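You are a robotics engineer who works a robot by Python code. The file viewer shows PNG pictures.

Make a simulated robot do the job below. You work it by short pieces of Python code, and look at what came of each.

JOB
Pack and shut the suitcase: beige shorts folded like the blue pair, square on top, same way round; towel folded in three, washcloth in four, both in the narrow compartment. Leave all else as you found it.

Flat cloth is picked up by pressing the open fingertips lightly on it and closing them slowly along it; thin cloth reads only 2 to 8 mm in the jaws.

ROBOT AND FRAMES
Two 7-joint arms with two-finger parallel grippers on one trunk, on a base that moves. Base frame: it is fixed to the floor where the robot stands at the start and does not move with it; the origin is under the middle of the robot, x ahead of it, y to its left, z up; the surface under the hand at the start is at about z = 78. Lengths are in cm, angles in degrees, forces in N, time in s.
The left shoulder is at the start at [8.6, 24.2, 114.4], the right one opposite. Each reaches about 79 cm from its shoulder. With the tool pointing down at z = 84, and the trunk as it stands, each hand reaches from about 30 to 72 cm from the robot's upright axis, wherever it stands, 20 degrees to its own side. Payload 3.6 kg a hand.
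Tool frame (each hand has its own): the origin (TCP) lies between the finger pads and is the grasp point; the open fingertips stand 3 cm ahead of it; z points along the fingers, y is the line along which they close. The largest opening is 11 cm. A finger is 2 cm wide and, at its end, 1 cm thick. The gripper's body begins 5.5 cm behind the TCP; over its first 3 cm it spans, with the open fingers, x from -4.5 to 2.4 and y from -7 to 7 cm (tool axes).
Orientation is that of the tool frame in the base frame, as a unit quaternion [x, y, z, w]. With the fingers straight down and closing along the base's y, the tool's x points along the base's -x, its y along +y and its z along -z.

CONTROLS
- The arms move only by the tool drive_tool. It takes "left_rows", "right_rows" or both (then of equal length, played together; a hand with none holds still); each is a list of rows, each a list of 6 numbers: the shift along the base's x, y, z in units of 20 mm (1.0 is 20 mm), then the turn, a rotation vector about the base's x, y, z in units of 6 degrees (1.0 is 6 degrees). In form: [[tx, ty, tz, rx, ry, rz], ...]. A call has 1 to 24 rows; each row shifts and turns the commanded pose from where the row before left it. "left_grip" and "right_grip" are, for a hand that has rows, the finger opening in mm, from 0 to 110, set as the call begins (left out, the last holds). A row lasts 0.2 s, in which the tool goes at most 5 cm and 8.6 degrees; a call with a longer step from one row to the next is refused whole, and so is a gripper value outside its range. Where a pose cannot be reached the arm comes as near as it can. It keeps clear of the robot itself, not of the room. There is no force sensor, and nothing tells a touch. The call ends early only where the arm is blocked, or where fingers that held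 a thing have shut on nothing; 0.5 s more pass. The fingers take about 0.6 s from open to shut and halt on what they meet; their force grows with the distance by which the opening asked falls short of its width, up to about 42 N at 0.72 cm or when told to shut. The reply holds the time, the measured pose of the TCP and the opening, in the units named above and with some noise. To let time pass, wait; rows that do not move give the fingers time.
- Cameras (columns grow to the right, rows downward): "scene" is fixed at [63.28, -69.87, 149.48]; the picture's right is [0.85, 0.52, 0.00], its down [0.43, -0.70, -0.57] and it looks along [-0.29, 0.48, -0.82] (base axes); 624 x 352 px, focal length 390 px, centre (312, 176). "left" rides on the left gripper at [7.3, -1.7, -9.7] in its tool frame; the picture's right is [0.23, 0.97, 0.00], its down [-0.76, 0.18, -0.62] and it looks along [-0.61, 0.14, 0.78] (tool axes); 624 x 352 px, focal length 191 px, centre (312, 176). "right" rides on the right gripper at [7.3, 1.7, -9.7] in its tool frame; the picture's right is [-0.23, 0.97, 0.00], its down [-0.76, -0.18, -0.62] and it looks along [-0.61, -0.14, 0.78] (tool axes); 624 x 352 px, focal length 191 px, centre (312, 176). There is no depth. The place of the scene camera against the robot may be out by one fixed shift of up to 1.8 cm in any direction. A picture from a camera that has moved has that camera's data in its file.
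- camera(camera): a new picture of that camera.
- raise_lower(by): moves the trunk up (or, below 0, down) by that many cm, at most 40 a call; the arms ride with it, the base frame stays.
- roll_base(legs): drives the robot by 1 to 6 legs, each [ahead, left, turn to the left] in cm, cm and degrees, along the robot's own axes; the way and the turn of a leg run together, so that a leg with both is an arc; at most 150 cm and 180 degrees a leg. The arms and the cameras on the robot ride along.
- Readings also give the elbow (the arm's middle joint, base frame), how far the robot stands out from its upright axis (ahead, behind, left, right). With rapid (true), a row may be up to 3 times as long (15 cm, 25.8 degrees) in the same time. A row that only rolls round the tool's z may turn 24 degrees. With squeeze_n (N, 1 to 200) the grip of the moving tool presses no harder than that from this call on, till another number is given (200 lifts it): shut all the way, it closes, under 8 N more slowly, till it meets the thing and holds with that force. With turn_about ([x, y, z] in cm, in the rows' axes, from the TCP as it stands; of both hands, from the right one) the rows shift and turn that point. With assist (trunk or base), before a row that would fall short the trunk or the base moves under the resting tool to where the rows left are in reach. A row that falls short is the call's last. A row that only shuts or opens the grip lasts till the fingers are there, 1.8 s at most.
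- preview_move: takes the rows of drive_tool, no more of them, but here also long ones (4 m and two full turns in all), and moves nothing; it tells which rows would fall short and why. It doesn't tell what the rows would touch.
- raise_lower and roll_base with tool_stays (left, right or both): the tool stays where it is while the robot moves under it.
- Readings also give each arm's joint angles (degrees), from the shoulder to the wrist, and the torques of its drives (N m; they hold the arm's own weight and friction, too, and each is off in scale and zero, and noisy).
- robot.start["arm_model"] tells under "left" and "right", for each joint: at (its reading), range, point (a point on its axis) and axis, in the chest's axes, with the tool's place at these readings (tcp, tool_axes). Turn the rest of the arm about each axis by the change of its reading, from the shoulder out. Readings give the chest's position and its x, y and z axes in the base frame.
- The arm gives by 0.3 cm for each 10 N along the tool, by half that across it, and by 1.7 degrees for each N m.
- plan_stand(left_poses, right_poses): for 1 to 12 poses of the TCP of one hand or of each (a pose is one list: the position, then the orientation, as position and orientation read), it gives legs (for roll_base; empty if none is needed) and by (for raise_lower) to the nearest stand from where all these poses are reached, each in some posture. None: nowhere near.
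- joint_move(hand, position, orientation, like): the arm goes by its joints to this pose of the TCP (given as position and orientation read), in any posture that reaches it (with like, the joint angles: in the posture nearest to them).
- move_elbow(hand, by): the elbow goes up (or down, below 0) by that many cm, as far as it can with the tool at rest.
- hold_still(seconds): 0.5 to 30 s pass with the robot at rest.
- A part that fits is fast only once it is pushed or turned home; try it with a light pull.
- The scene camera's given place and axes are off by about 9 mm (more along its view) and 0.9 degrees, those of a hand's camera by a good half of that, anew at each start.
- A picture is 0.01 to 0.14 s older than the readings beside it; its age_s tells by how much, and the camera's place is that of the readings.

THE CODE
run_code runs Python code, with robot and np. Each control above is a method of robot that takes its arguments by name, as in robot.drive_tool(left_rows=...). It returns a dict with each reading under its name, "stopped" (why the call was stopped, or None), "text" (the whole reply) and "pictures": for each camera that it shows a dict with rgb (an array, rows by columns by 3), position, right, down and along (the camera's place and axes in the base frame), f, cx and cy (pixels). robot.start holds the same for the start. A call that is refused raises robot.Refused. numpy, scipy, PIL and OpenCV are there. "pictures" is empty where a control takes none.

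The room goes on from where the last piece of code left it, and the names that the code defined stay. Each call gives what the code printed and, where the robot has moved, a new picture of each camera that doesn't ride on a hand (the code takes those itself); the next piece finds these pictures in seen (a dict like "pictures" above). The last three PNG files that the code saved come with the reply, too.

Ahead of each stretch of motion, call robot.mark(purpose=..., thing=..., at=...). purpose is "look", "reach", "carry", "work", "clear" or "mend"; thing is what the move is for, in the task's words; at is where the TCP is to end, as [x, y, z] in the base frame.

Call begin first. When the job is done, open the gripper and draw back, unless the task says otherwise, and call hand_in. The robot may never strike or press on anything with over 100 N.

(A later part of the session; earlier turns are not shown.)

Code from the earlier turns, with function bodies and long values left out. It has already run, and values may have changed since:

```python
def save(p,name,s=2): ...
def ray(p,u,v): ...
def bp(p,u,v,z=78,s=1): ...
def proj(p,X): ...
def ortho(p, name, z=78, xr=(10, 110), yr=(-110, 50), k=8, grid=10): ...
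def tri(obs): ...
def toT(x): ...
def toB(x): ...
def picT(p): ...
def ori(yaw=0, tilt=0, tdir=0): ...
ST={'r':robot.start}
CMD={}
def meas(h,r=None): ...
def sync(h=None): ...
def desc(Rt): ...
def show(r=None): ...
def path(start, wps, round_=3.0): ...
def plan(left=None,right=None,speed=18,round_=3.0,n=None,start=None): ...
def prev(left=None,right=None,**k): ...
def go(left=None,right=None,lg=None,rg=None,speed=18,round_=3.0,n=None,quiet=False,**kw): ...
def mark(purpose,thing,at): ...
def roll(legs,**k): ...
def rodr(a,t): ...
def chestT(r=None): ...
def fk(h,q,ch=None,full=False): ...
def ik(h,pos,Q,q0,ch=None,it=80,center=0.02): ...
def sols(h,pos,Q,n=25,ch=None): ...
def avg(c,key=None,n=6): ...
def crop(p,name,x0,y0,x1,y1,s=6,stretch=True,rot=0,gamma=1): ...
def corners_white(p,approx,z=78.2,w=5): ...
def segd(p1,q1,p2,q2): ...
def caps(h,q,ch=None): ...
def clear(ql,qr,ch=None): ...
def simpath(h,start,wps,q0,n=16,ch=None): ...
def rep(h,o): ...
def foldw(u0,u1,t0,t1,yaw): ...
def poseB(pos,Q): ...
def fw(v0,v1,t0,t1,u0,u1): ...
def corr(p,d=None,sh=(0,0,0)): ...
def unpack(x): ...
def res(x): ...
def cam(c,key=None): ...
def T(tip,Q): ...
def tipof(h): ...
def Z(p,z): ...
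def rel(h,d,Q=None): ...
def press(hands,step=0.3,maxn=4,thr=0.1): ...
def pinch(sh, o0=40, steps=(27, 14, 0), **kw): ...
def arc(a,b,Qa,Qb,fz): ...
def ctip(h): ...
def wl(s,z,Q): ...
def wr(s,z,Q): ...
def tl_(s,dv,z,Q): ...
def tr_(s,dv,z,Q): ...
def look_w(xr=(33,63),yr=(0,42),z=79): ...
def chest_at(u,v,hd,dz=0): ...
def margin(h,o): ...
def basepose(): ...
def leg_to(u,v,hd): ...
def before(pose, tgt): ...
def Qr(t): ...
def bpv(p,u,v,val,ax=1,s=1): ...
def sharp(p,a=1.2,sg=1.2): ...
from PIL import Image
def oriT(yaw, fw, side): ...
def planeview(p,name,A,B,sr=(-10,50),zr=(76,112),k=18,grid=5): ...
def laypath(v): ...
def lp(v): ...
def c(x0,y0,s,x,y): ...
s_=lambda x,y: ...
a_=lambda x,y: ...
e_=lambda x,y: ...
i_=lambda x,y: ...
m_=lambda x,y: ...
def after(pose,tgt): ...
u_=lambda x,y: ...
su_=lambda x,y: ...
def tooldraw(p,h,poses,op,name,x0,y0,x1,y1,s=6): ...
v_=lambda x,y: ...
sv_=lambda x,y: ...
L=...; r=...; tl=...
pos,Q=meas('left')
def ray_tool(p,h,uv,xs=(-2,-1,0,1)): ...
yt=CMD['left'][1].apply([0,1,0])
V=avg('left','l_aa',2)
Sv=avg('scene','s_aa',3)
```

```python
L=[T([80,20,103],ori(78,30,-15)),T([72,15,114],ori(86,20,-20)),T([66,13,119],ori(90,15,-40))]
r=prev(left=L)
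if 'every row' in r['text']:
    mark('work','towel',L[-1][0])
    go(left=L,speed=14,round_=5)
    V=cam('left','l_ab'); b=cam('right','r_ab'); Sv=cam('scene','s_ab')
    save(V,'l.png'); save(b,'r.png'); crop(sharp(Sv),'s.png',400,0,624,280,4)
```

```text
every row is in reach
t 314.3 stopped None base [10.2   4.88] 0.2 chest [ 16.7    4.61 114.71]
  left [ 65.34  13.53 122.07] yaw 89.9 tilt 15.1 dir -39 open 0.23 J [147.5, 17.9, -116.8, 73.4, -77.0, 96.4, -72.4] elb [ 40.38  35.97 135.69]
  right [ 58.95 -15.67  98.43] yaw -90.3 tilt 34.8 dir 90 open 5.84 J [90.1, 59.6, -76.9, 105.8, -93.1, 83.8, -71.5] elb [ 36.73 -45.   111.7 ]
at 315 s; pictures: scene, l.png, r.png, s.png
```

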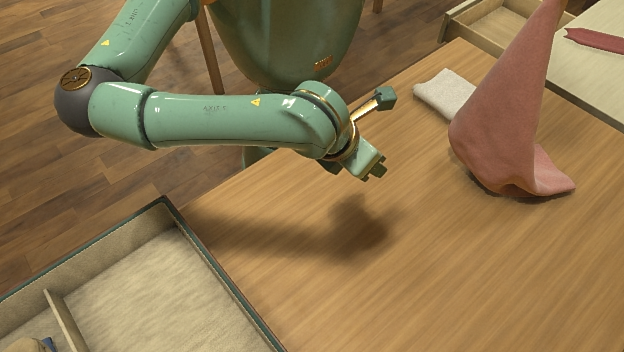

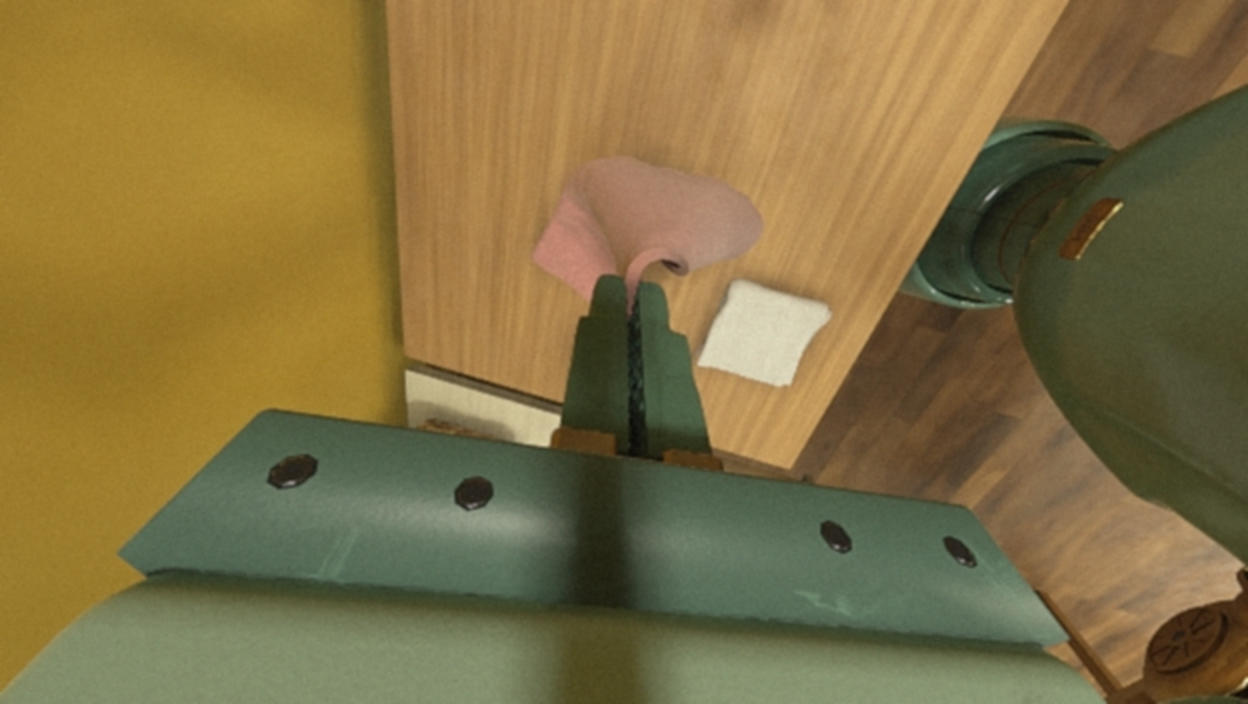

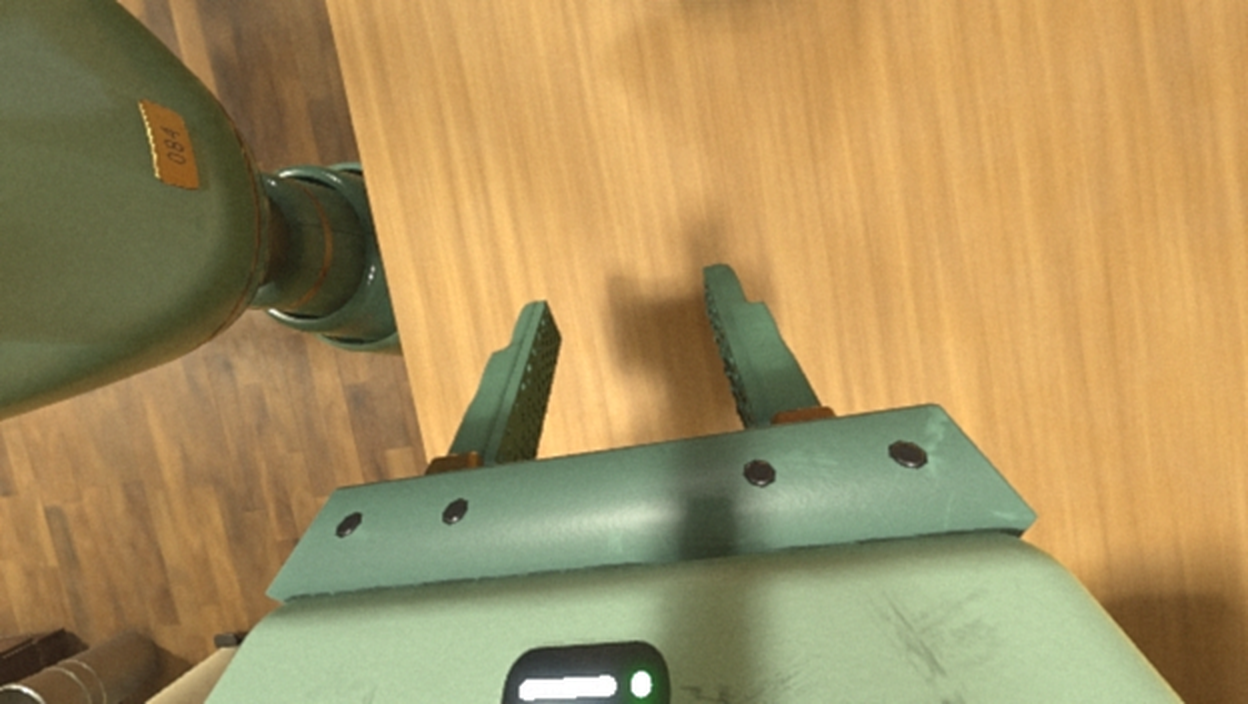

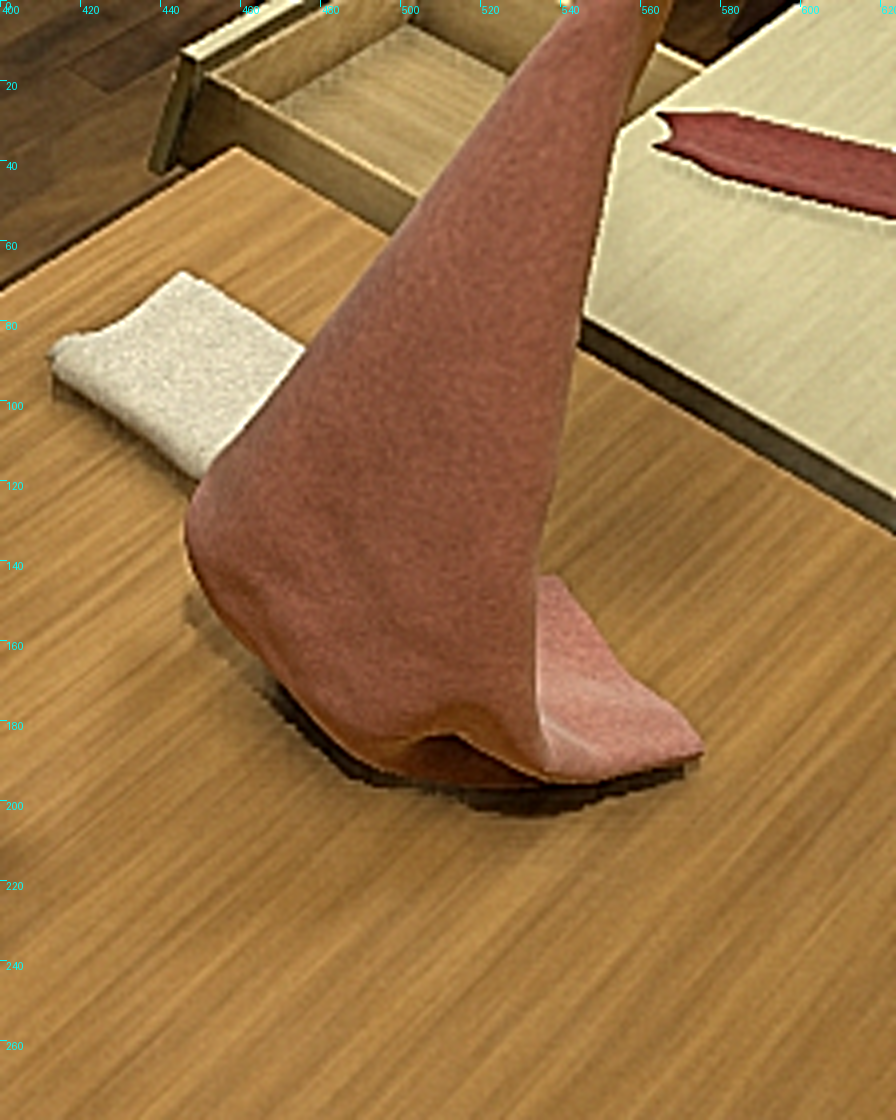

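```python
V=avg('left','l_ac',4); Sv=avg('scene','s_ac',3)
crop(sharp(V),'l.png',255,65,400,185,8)
print(ST['r']['left_opening'],ST['r']['time'])
def ray(p,uv):
    d=np.array(p['along'])+np.array(p['right'])*(uv[0]-p['cx'])/p['f']+np.array(p['down'])*(uv[1]-p['cy'])/p['f']
    return np.array(p['position']),d/np.linalg.norm(d)
for z in [110,100,95,92,90,88,85]:
    X=bp(V,343,136,z); print(z,X,np.linalg.norm(X-tipof('left')))
print(tri([(V,381,113),(Sv,447,135)]), tri([(V,266,129),(Sv,575,188)]))
```

```text
0.23 314.3
Traceback (most recent call last):
  File "code130", line 8, in <module>
    X=bp(V,343,136,z); print(z,X,np.linalg.norm(X-tipof('left')))
  File "code2", line 9, in bp
    d=ray(p,u/s,v/s); o=np.array(p['position']); return o+d*(z-o[2])/d[2]
TypeError: ray() takes 2 positional arguments but 3 were given
at 319 s; pictures: l.png
```

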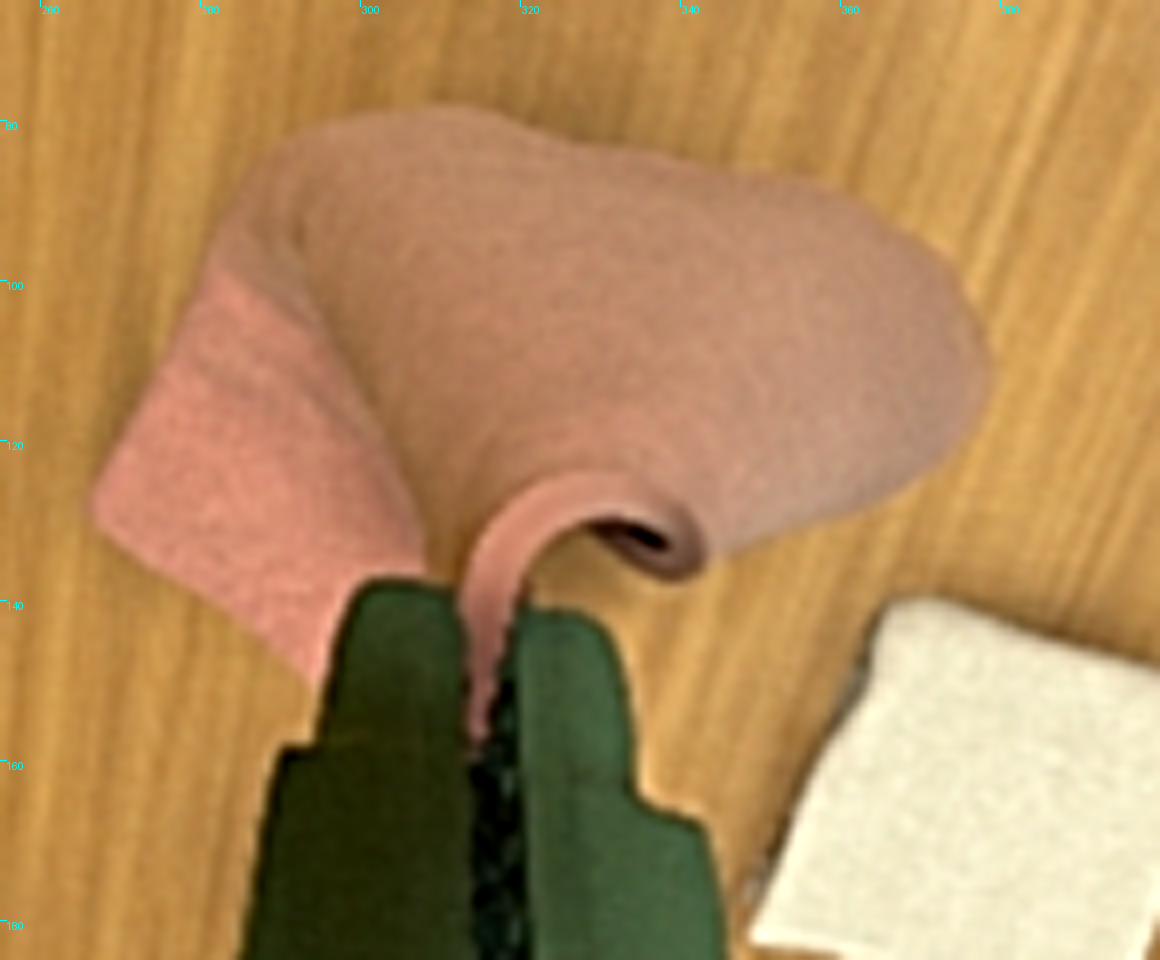

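```python
def ray(p,u,v):
    d=np.array(p['along'])+np.array(p['right'])*(u-p['cx'])/p['f']+np.array(p['down'])*(v-p['cy'])/p['f']
    return d/np.linalg.norm(d)
print('F',tri([(V,266.3,128),(Sv,575.3,188)]))
for uv in [(575.3,188),(555,192.5),(537,194),(556,168),(538,144)]: print(uv,bp(Sv,*uv,78.6))
for z in [110,100,95,90]:
    X=bp(V,341,134,z); print(z,X,np.linalg.norm(X-tipof('left')))
ortho(V,'o1.png',z=78.6,xr=(45,95),yr=(-10,45),k=12,grid=5); ortho(Sv,'o2.png',z=78.6,xr=(45,95),yr=(-10,45),k=12,grid=5)
Image.fromarray(np.hstack([np.array(Image.open('o1.png')),np.array(Image.open('o2.png'))])).save('m.png')
```

```text
F (array([83.68, 25.41, 79.31]), [array([-0.9,  0.3]), array([-1.6, -0.1])])
(575.3, 188) [83.91 26.38 78.6 ]
(555, 192.5) [81.82 21.98 78.6 ]
(537, 194) [79.65 18.67 78.6 ]
(556, 168) [78.41 27.93 78.6 ]
(538, 144) [72.01 30.87 78.6 ]
110 [ 63.77  13.56 110.  ] 9.444001659759794
100 [ 63.29  16.   100.  ] 19.582922599283016
95 [63.04 17.22 95.  ] 24.70363020665005
90 [62.8  18.44 90.  ] 29.835095582595287
at 319 s; pictures: o1.png, o2.png, m.png
```

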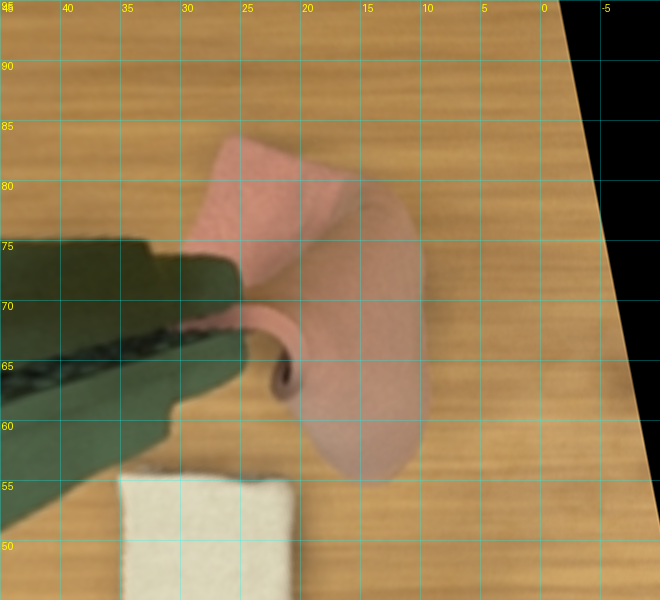

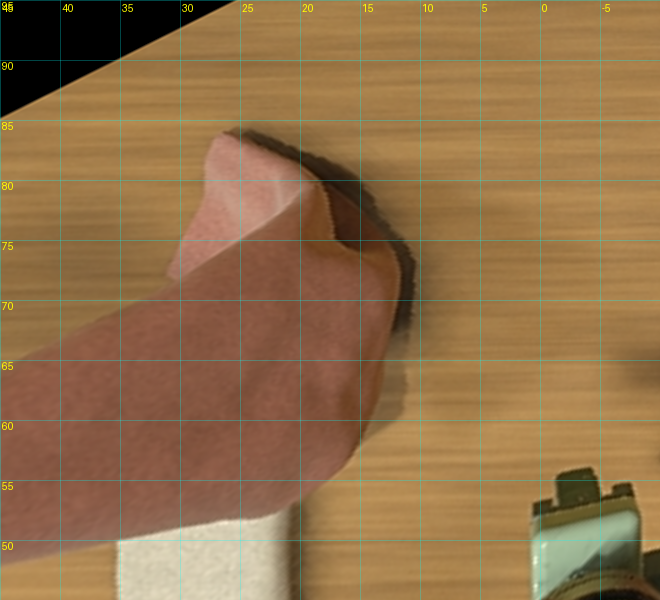

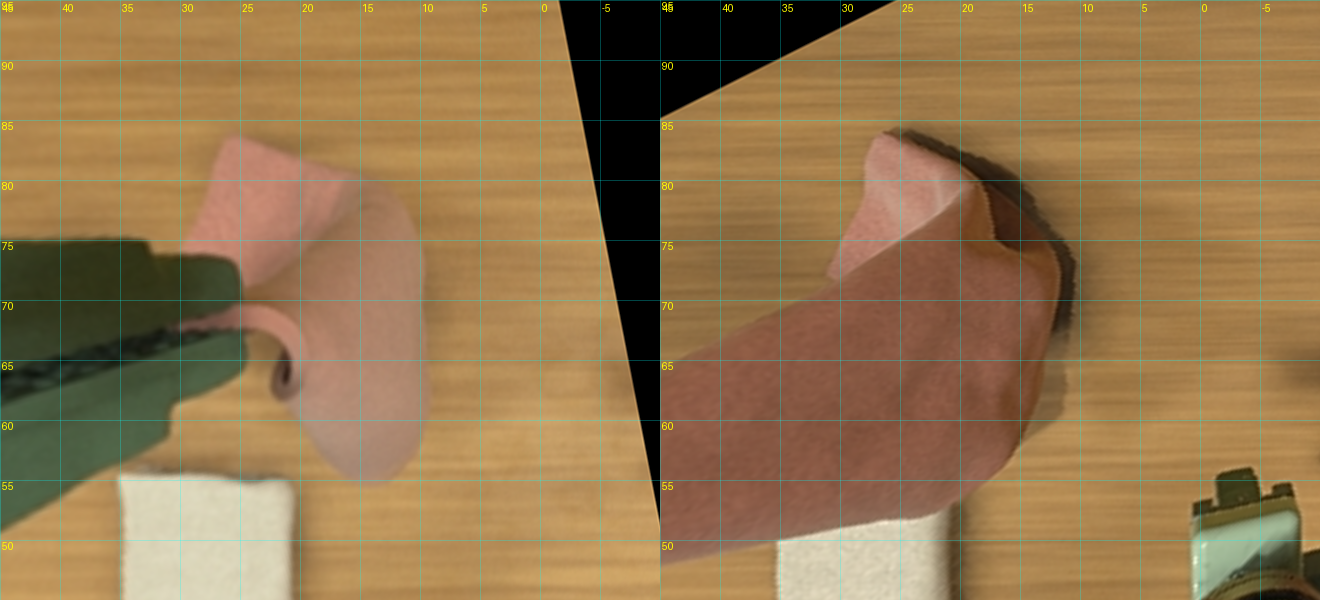

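```python
mark('work','towel',CMD['left'][0]+[0,0,22])
r=robot.raise_lower(by=22); ST['r']=r; sync(); show()
V=cam('left','l_ad'); b=cam('right','r_ad'); Sv=cam('scene','s_ad')
crop(sharp(V),'l.png',240,60,400,190,7); save(b,'r.png'); crop(sharp(Sv),'s.png',400,0,624,280,4)
```

```text
t 322.7 stopped None base [10.2   4.88] 0.2 chest [ 11.3    4.56 136.71]
  left [ 65.35  13.53 143.93] yaw 89.9 tilt 15.2 dir -38 open 0.23 J [128.9, 12.2, -109.8, 54.9, -88.3, 105.5, -83.3] elb [ 38.53  32.76 154.5 ]
  right [ 59.01 -15.7  120.37] yaw -90.3 tilt 35.1 dir 89 open 5.84 J [79.1, 51.4, -72.6, 91.5, -96.9, 89.7, -79.6] elb [ 34.59 -42.14 132.67]
at 324 s; pictures: scene, l.png, r.png, s.png
```

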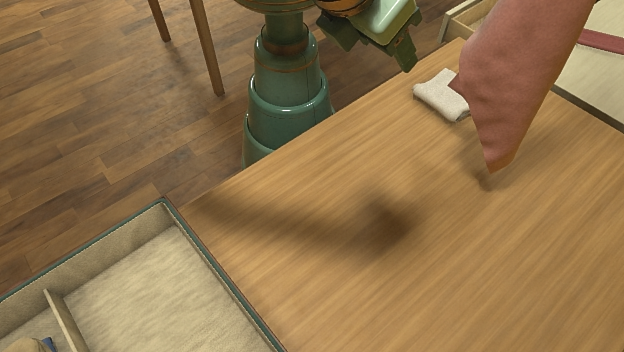

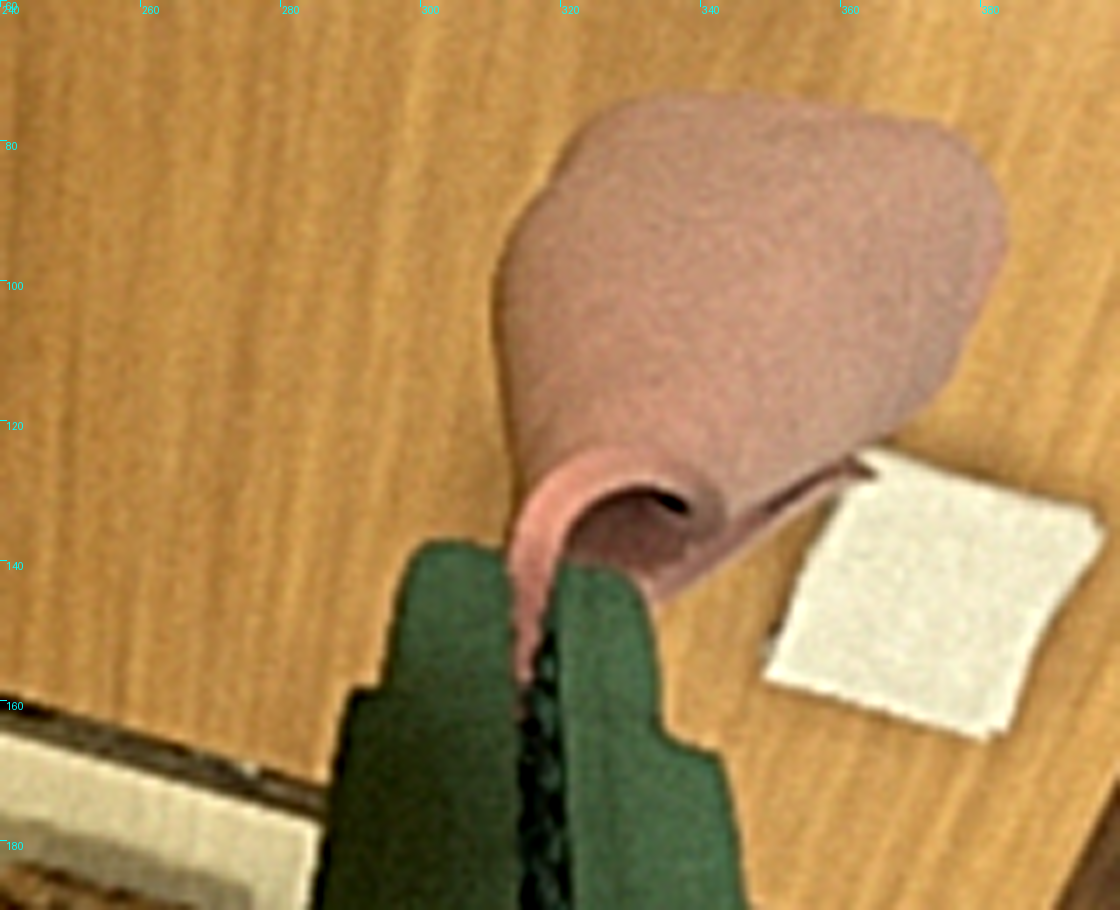

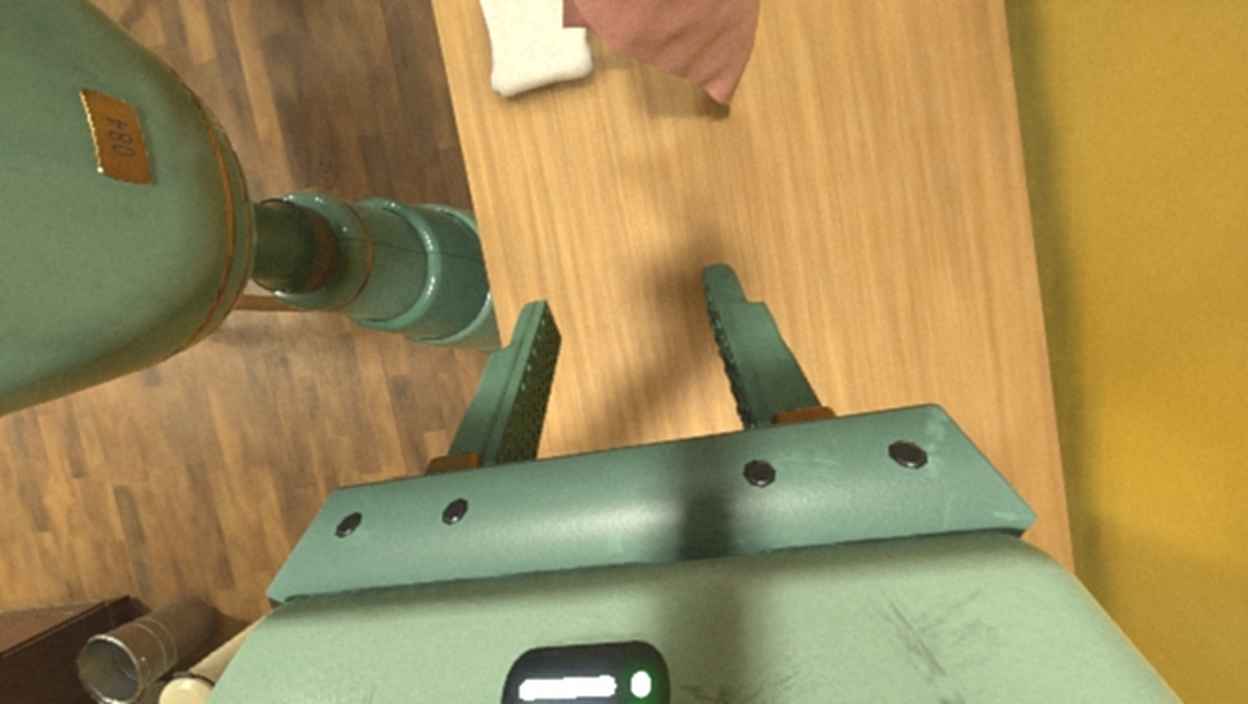

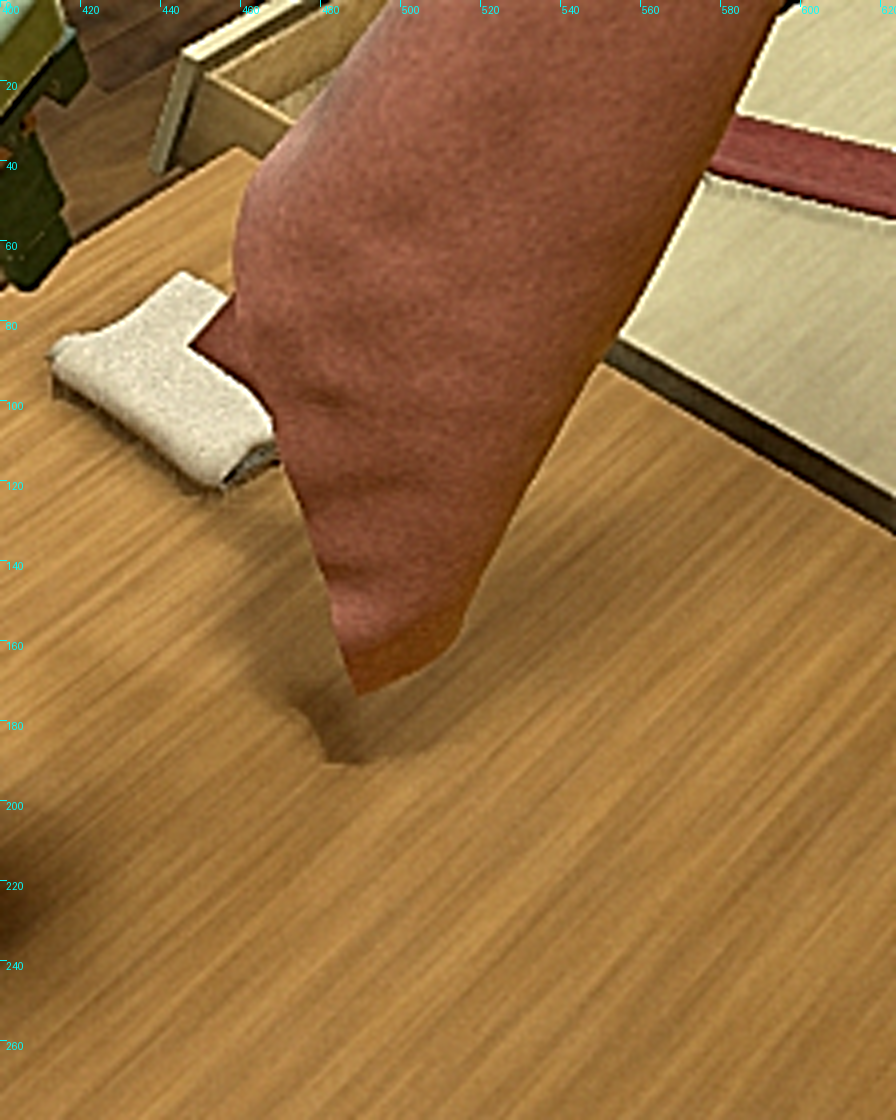

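```python
print('G',tri([(Sv,489.5,173),(b,364,53)]))
Fx=tri([(Sv,447,86.3),(b,282,14),(V,365,127.5)]); print('F',Fx, np.linalg.norm(Fx[0]-tipof('left')))
V=cam('left','l_ae'); b=cam('right','r_ae'); Sv=cam('scene','s_ae')
crop(sharp(V),'l.png',290,60,400,170,9); crop(sharp(b),'r.png',260,0,400,70,8); crop(sharp(Sv),'s.png',430,20,560,200,6)
```

```text
G (array([71.38,  9.19, 85.53]), [array([-0.3,  0.1]), array([ 0.1, -0.3])])
F (array([53.87, 19.14, 89.38]), [array([10.4,  1.9]), array([-2.7,  3.5]), array([ 4.2, -1.2])]) 53.39926919785852
at 328 s; pictures: l.png, r.png, s.png
```

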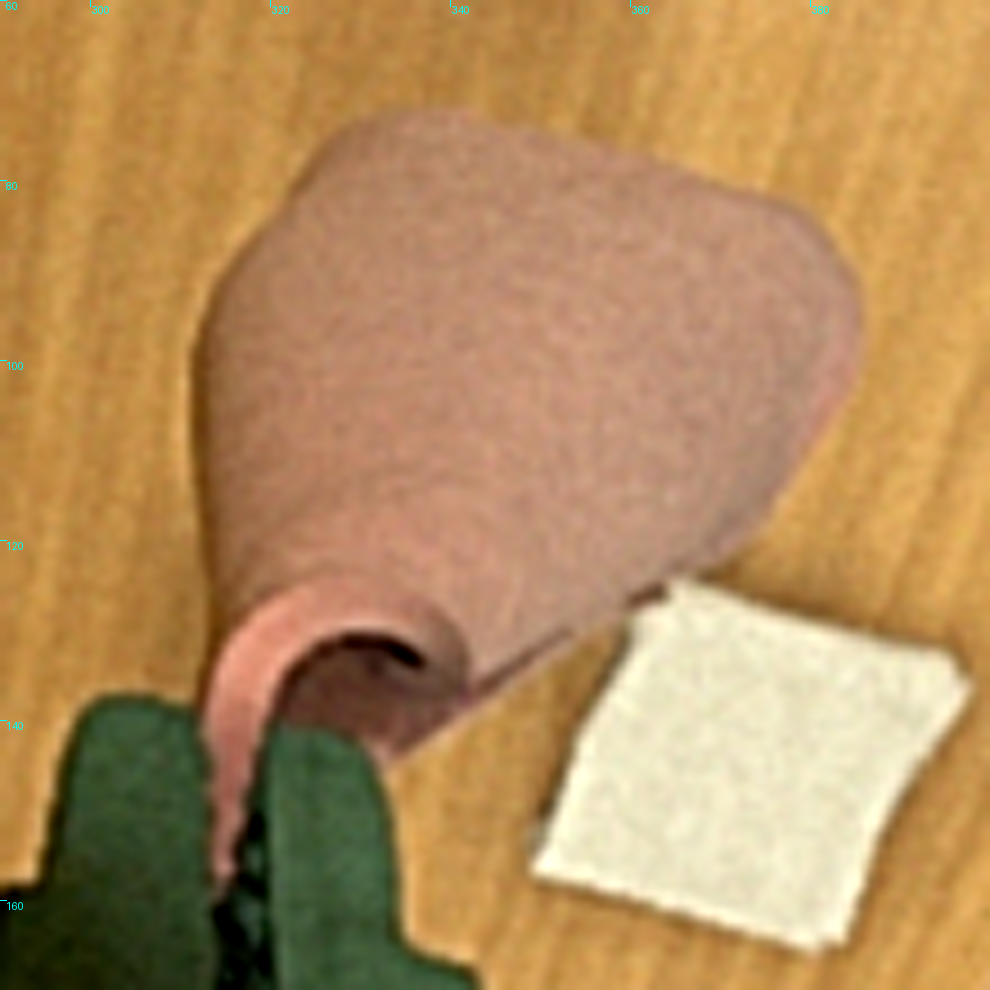

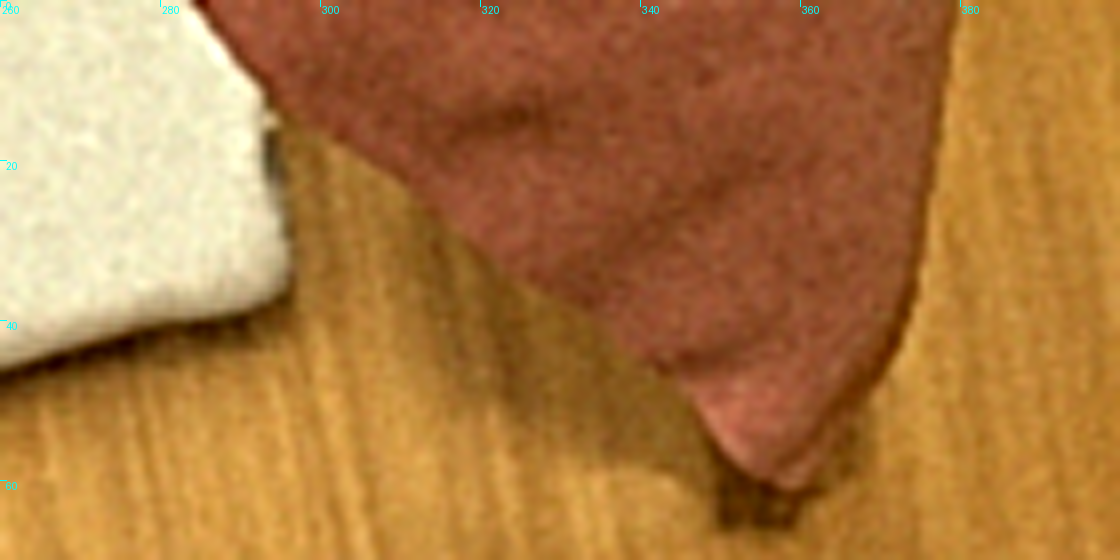

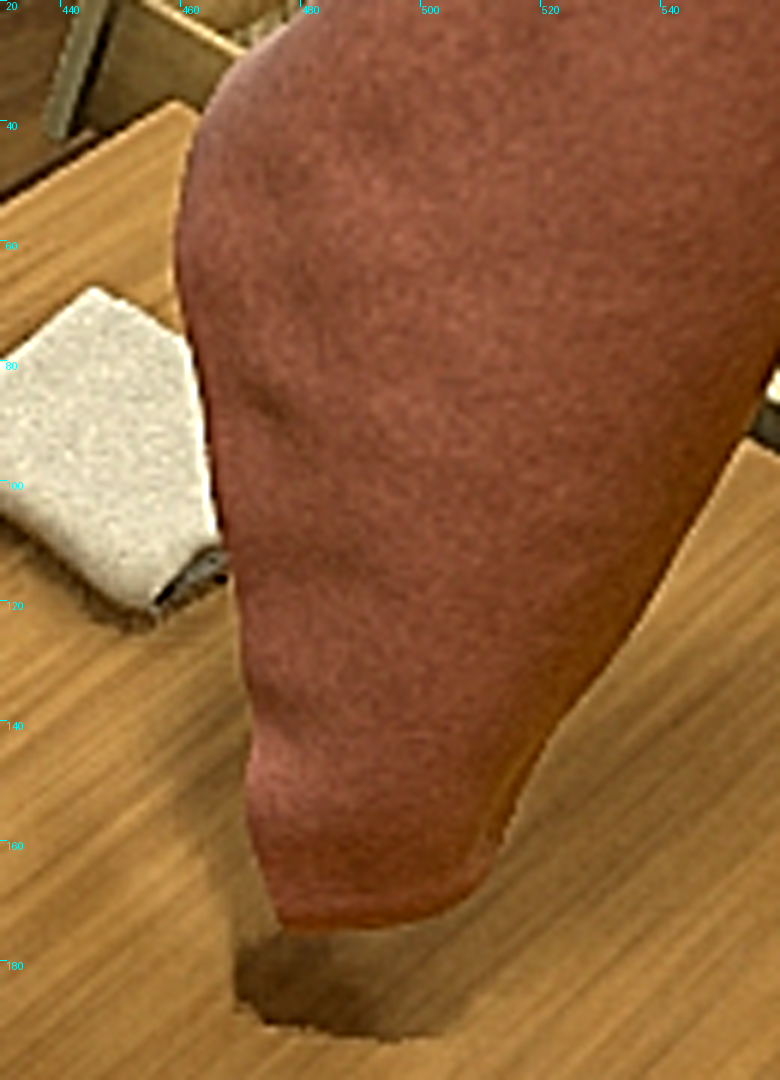

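```python
L=[T([62,13,141],ori(140,12,-40)),T([58,13,141],ori(190,10,-40))]
Rr_=[T([58,-14,107],ori(270,55,90)),T([57,-13,95],ori(270,72,90))]
r=prev(left=L,right=Rr_)
if 'every row' in r['text']:
    mark('reach','towel',T([57,3,92],ori(270,72,90))[0])
    go(left=L,right=Rr_,rg=60,n=22,round_=5)
    V=cam('left','l_af'); b=cam('right','r_af'); Sv=cam('scene','s_af')
    crop(sharp(V),'l.png',240,60,400,190,7); save(b,'r.png'); crop(sharp(Sv),'s.png',340,0,564,230,5)
```

```text
every row is in reach
t 332.5 stopped None base [10.2   4.88] 0.2 chest [ 11.26   4.59 136.72]
  left [ 57.5   13.35 144.01] yaw -170.1 tilt 9.8 dir -40 open 0.23 J [135.1, 19.1, -108.4, 75.4, -86.9, 107.6, 27.7] elb [ 35.86  36.42 156.82]
  right [ 56.88 -15.78  96.09] yaw -89.8 tilt 71.8 dir 90 open 5.84 J [43.1, 34.4, -62.0, 45.9, -65.5, 88.4, -141.5] elb [ 32.2  -35.03 117.11]
at 333 s; pictures: scene, l.png, r.png, s.png
```

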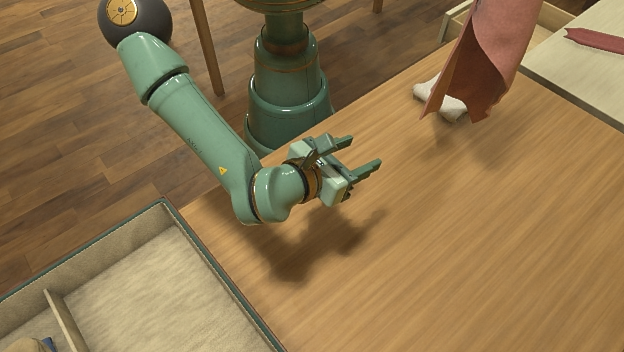

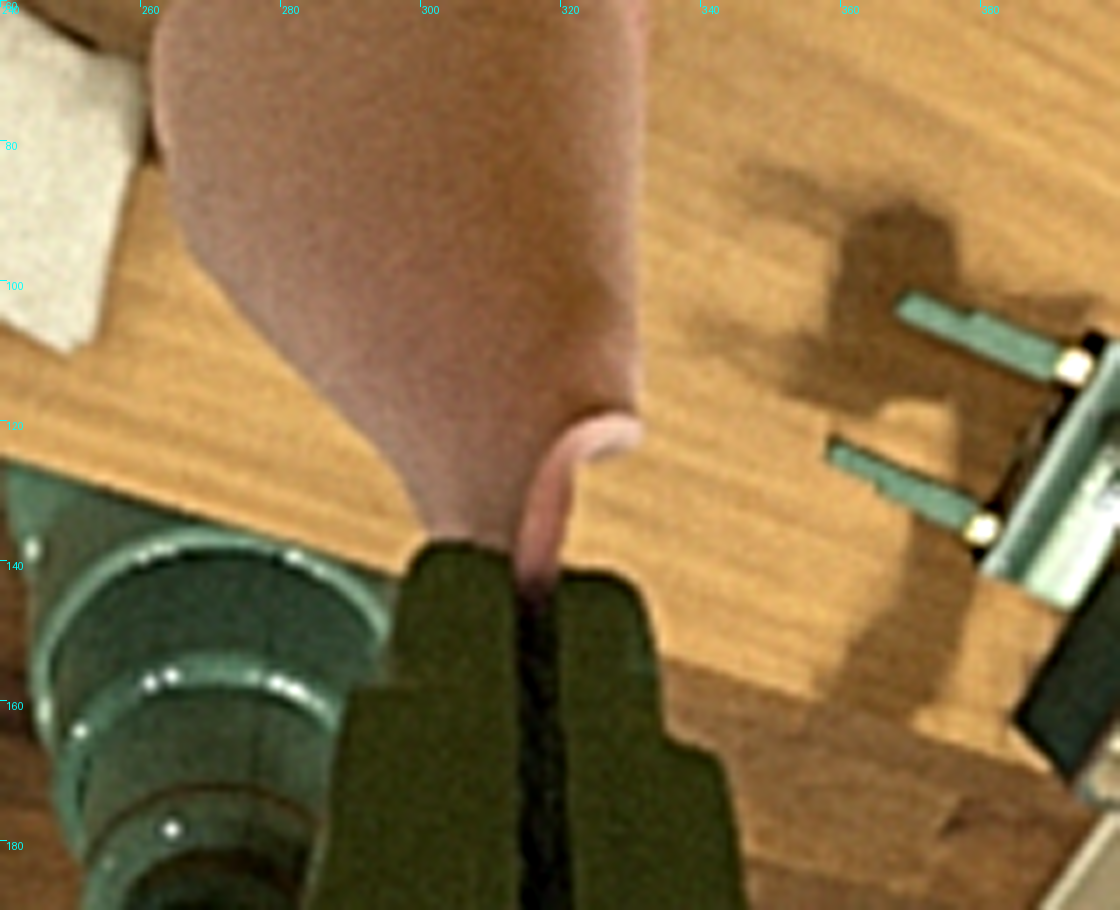

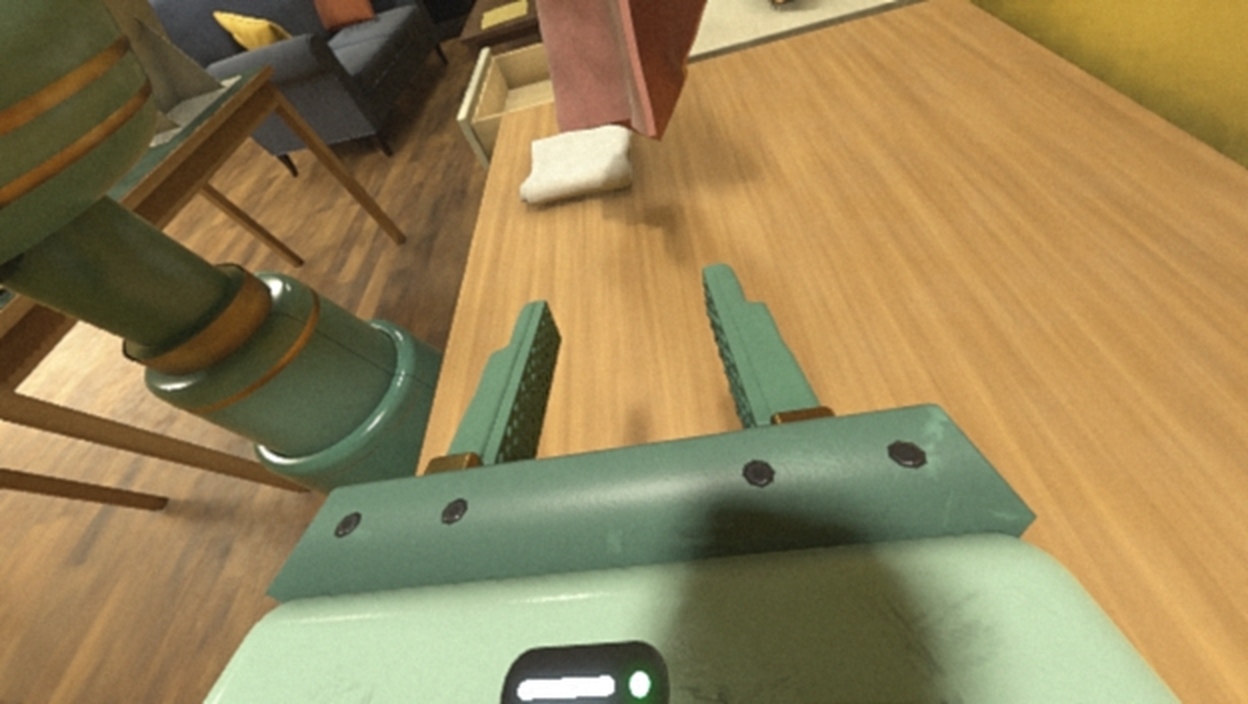

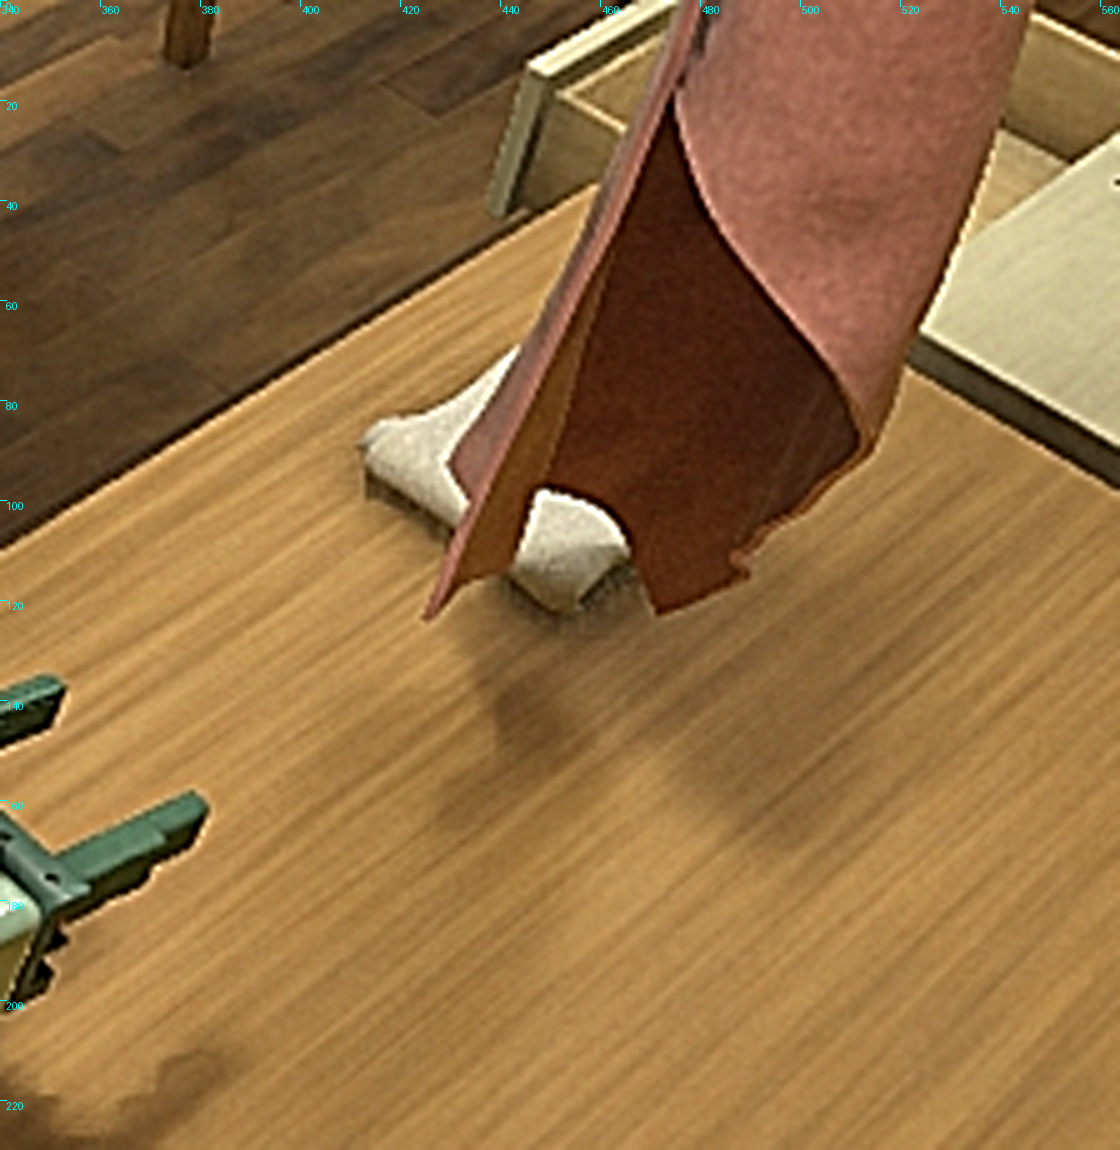

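```python
b=cam('right','r_ag'); Sv=cam('scene','s_ag'); b2=cam('right'); S2=cam('scene')
crop(sharp(b),'r.png',260,0,380,100,9); crop(sharp(Sv),'s.png',400,20,540,150,8)
print(np.abs(S2['rgb'][20:150,400:540].astype(float)-Sv['rgb'][20:150,400:540]).mean())
crop(sharp(S2),'s2.png',400,20,540,150,8)
```

```text
1.982179487179487
at 338 s; pictures: r.png, s.png, s2.png
```

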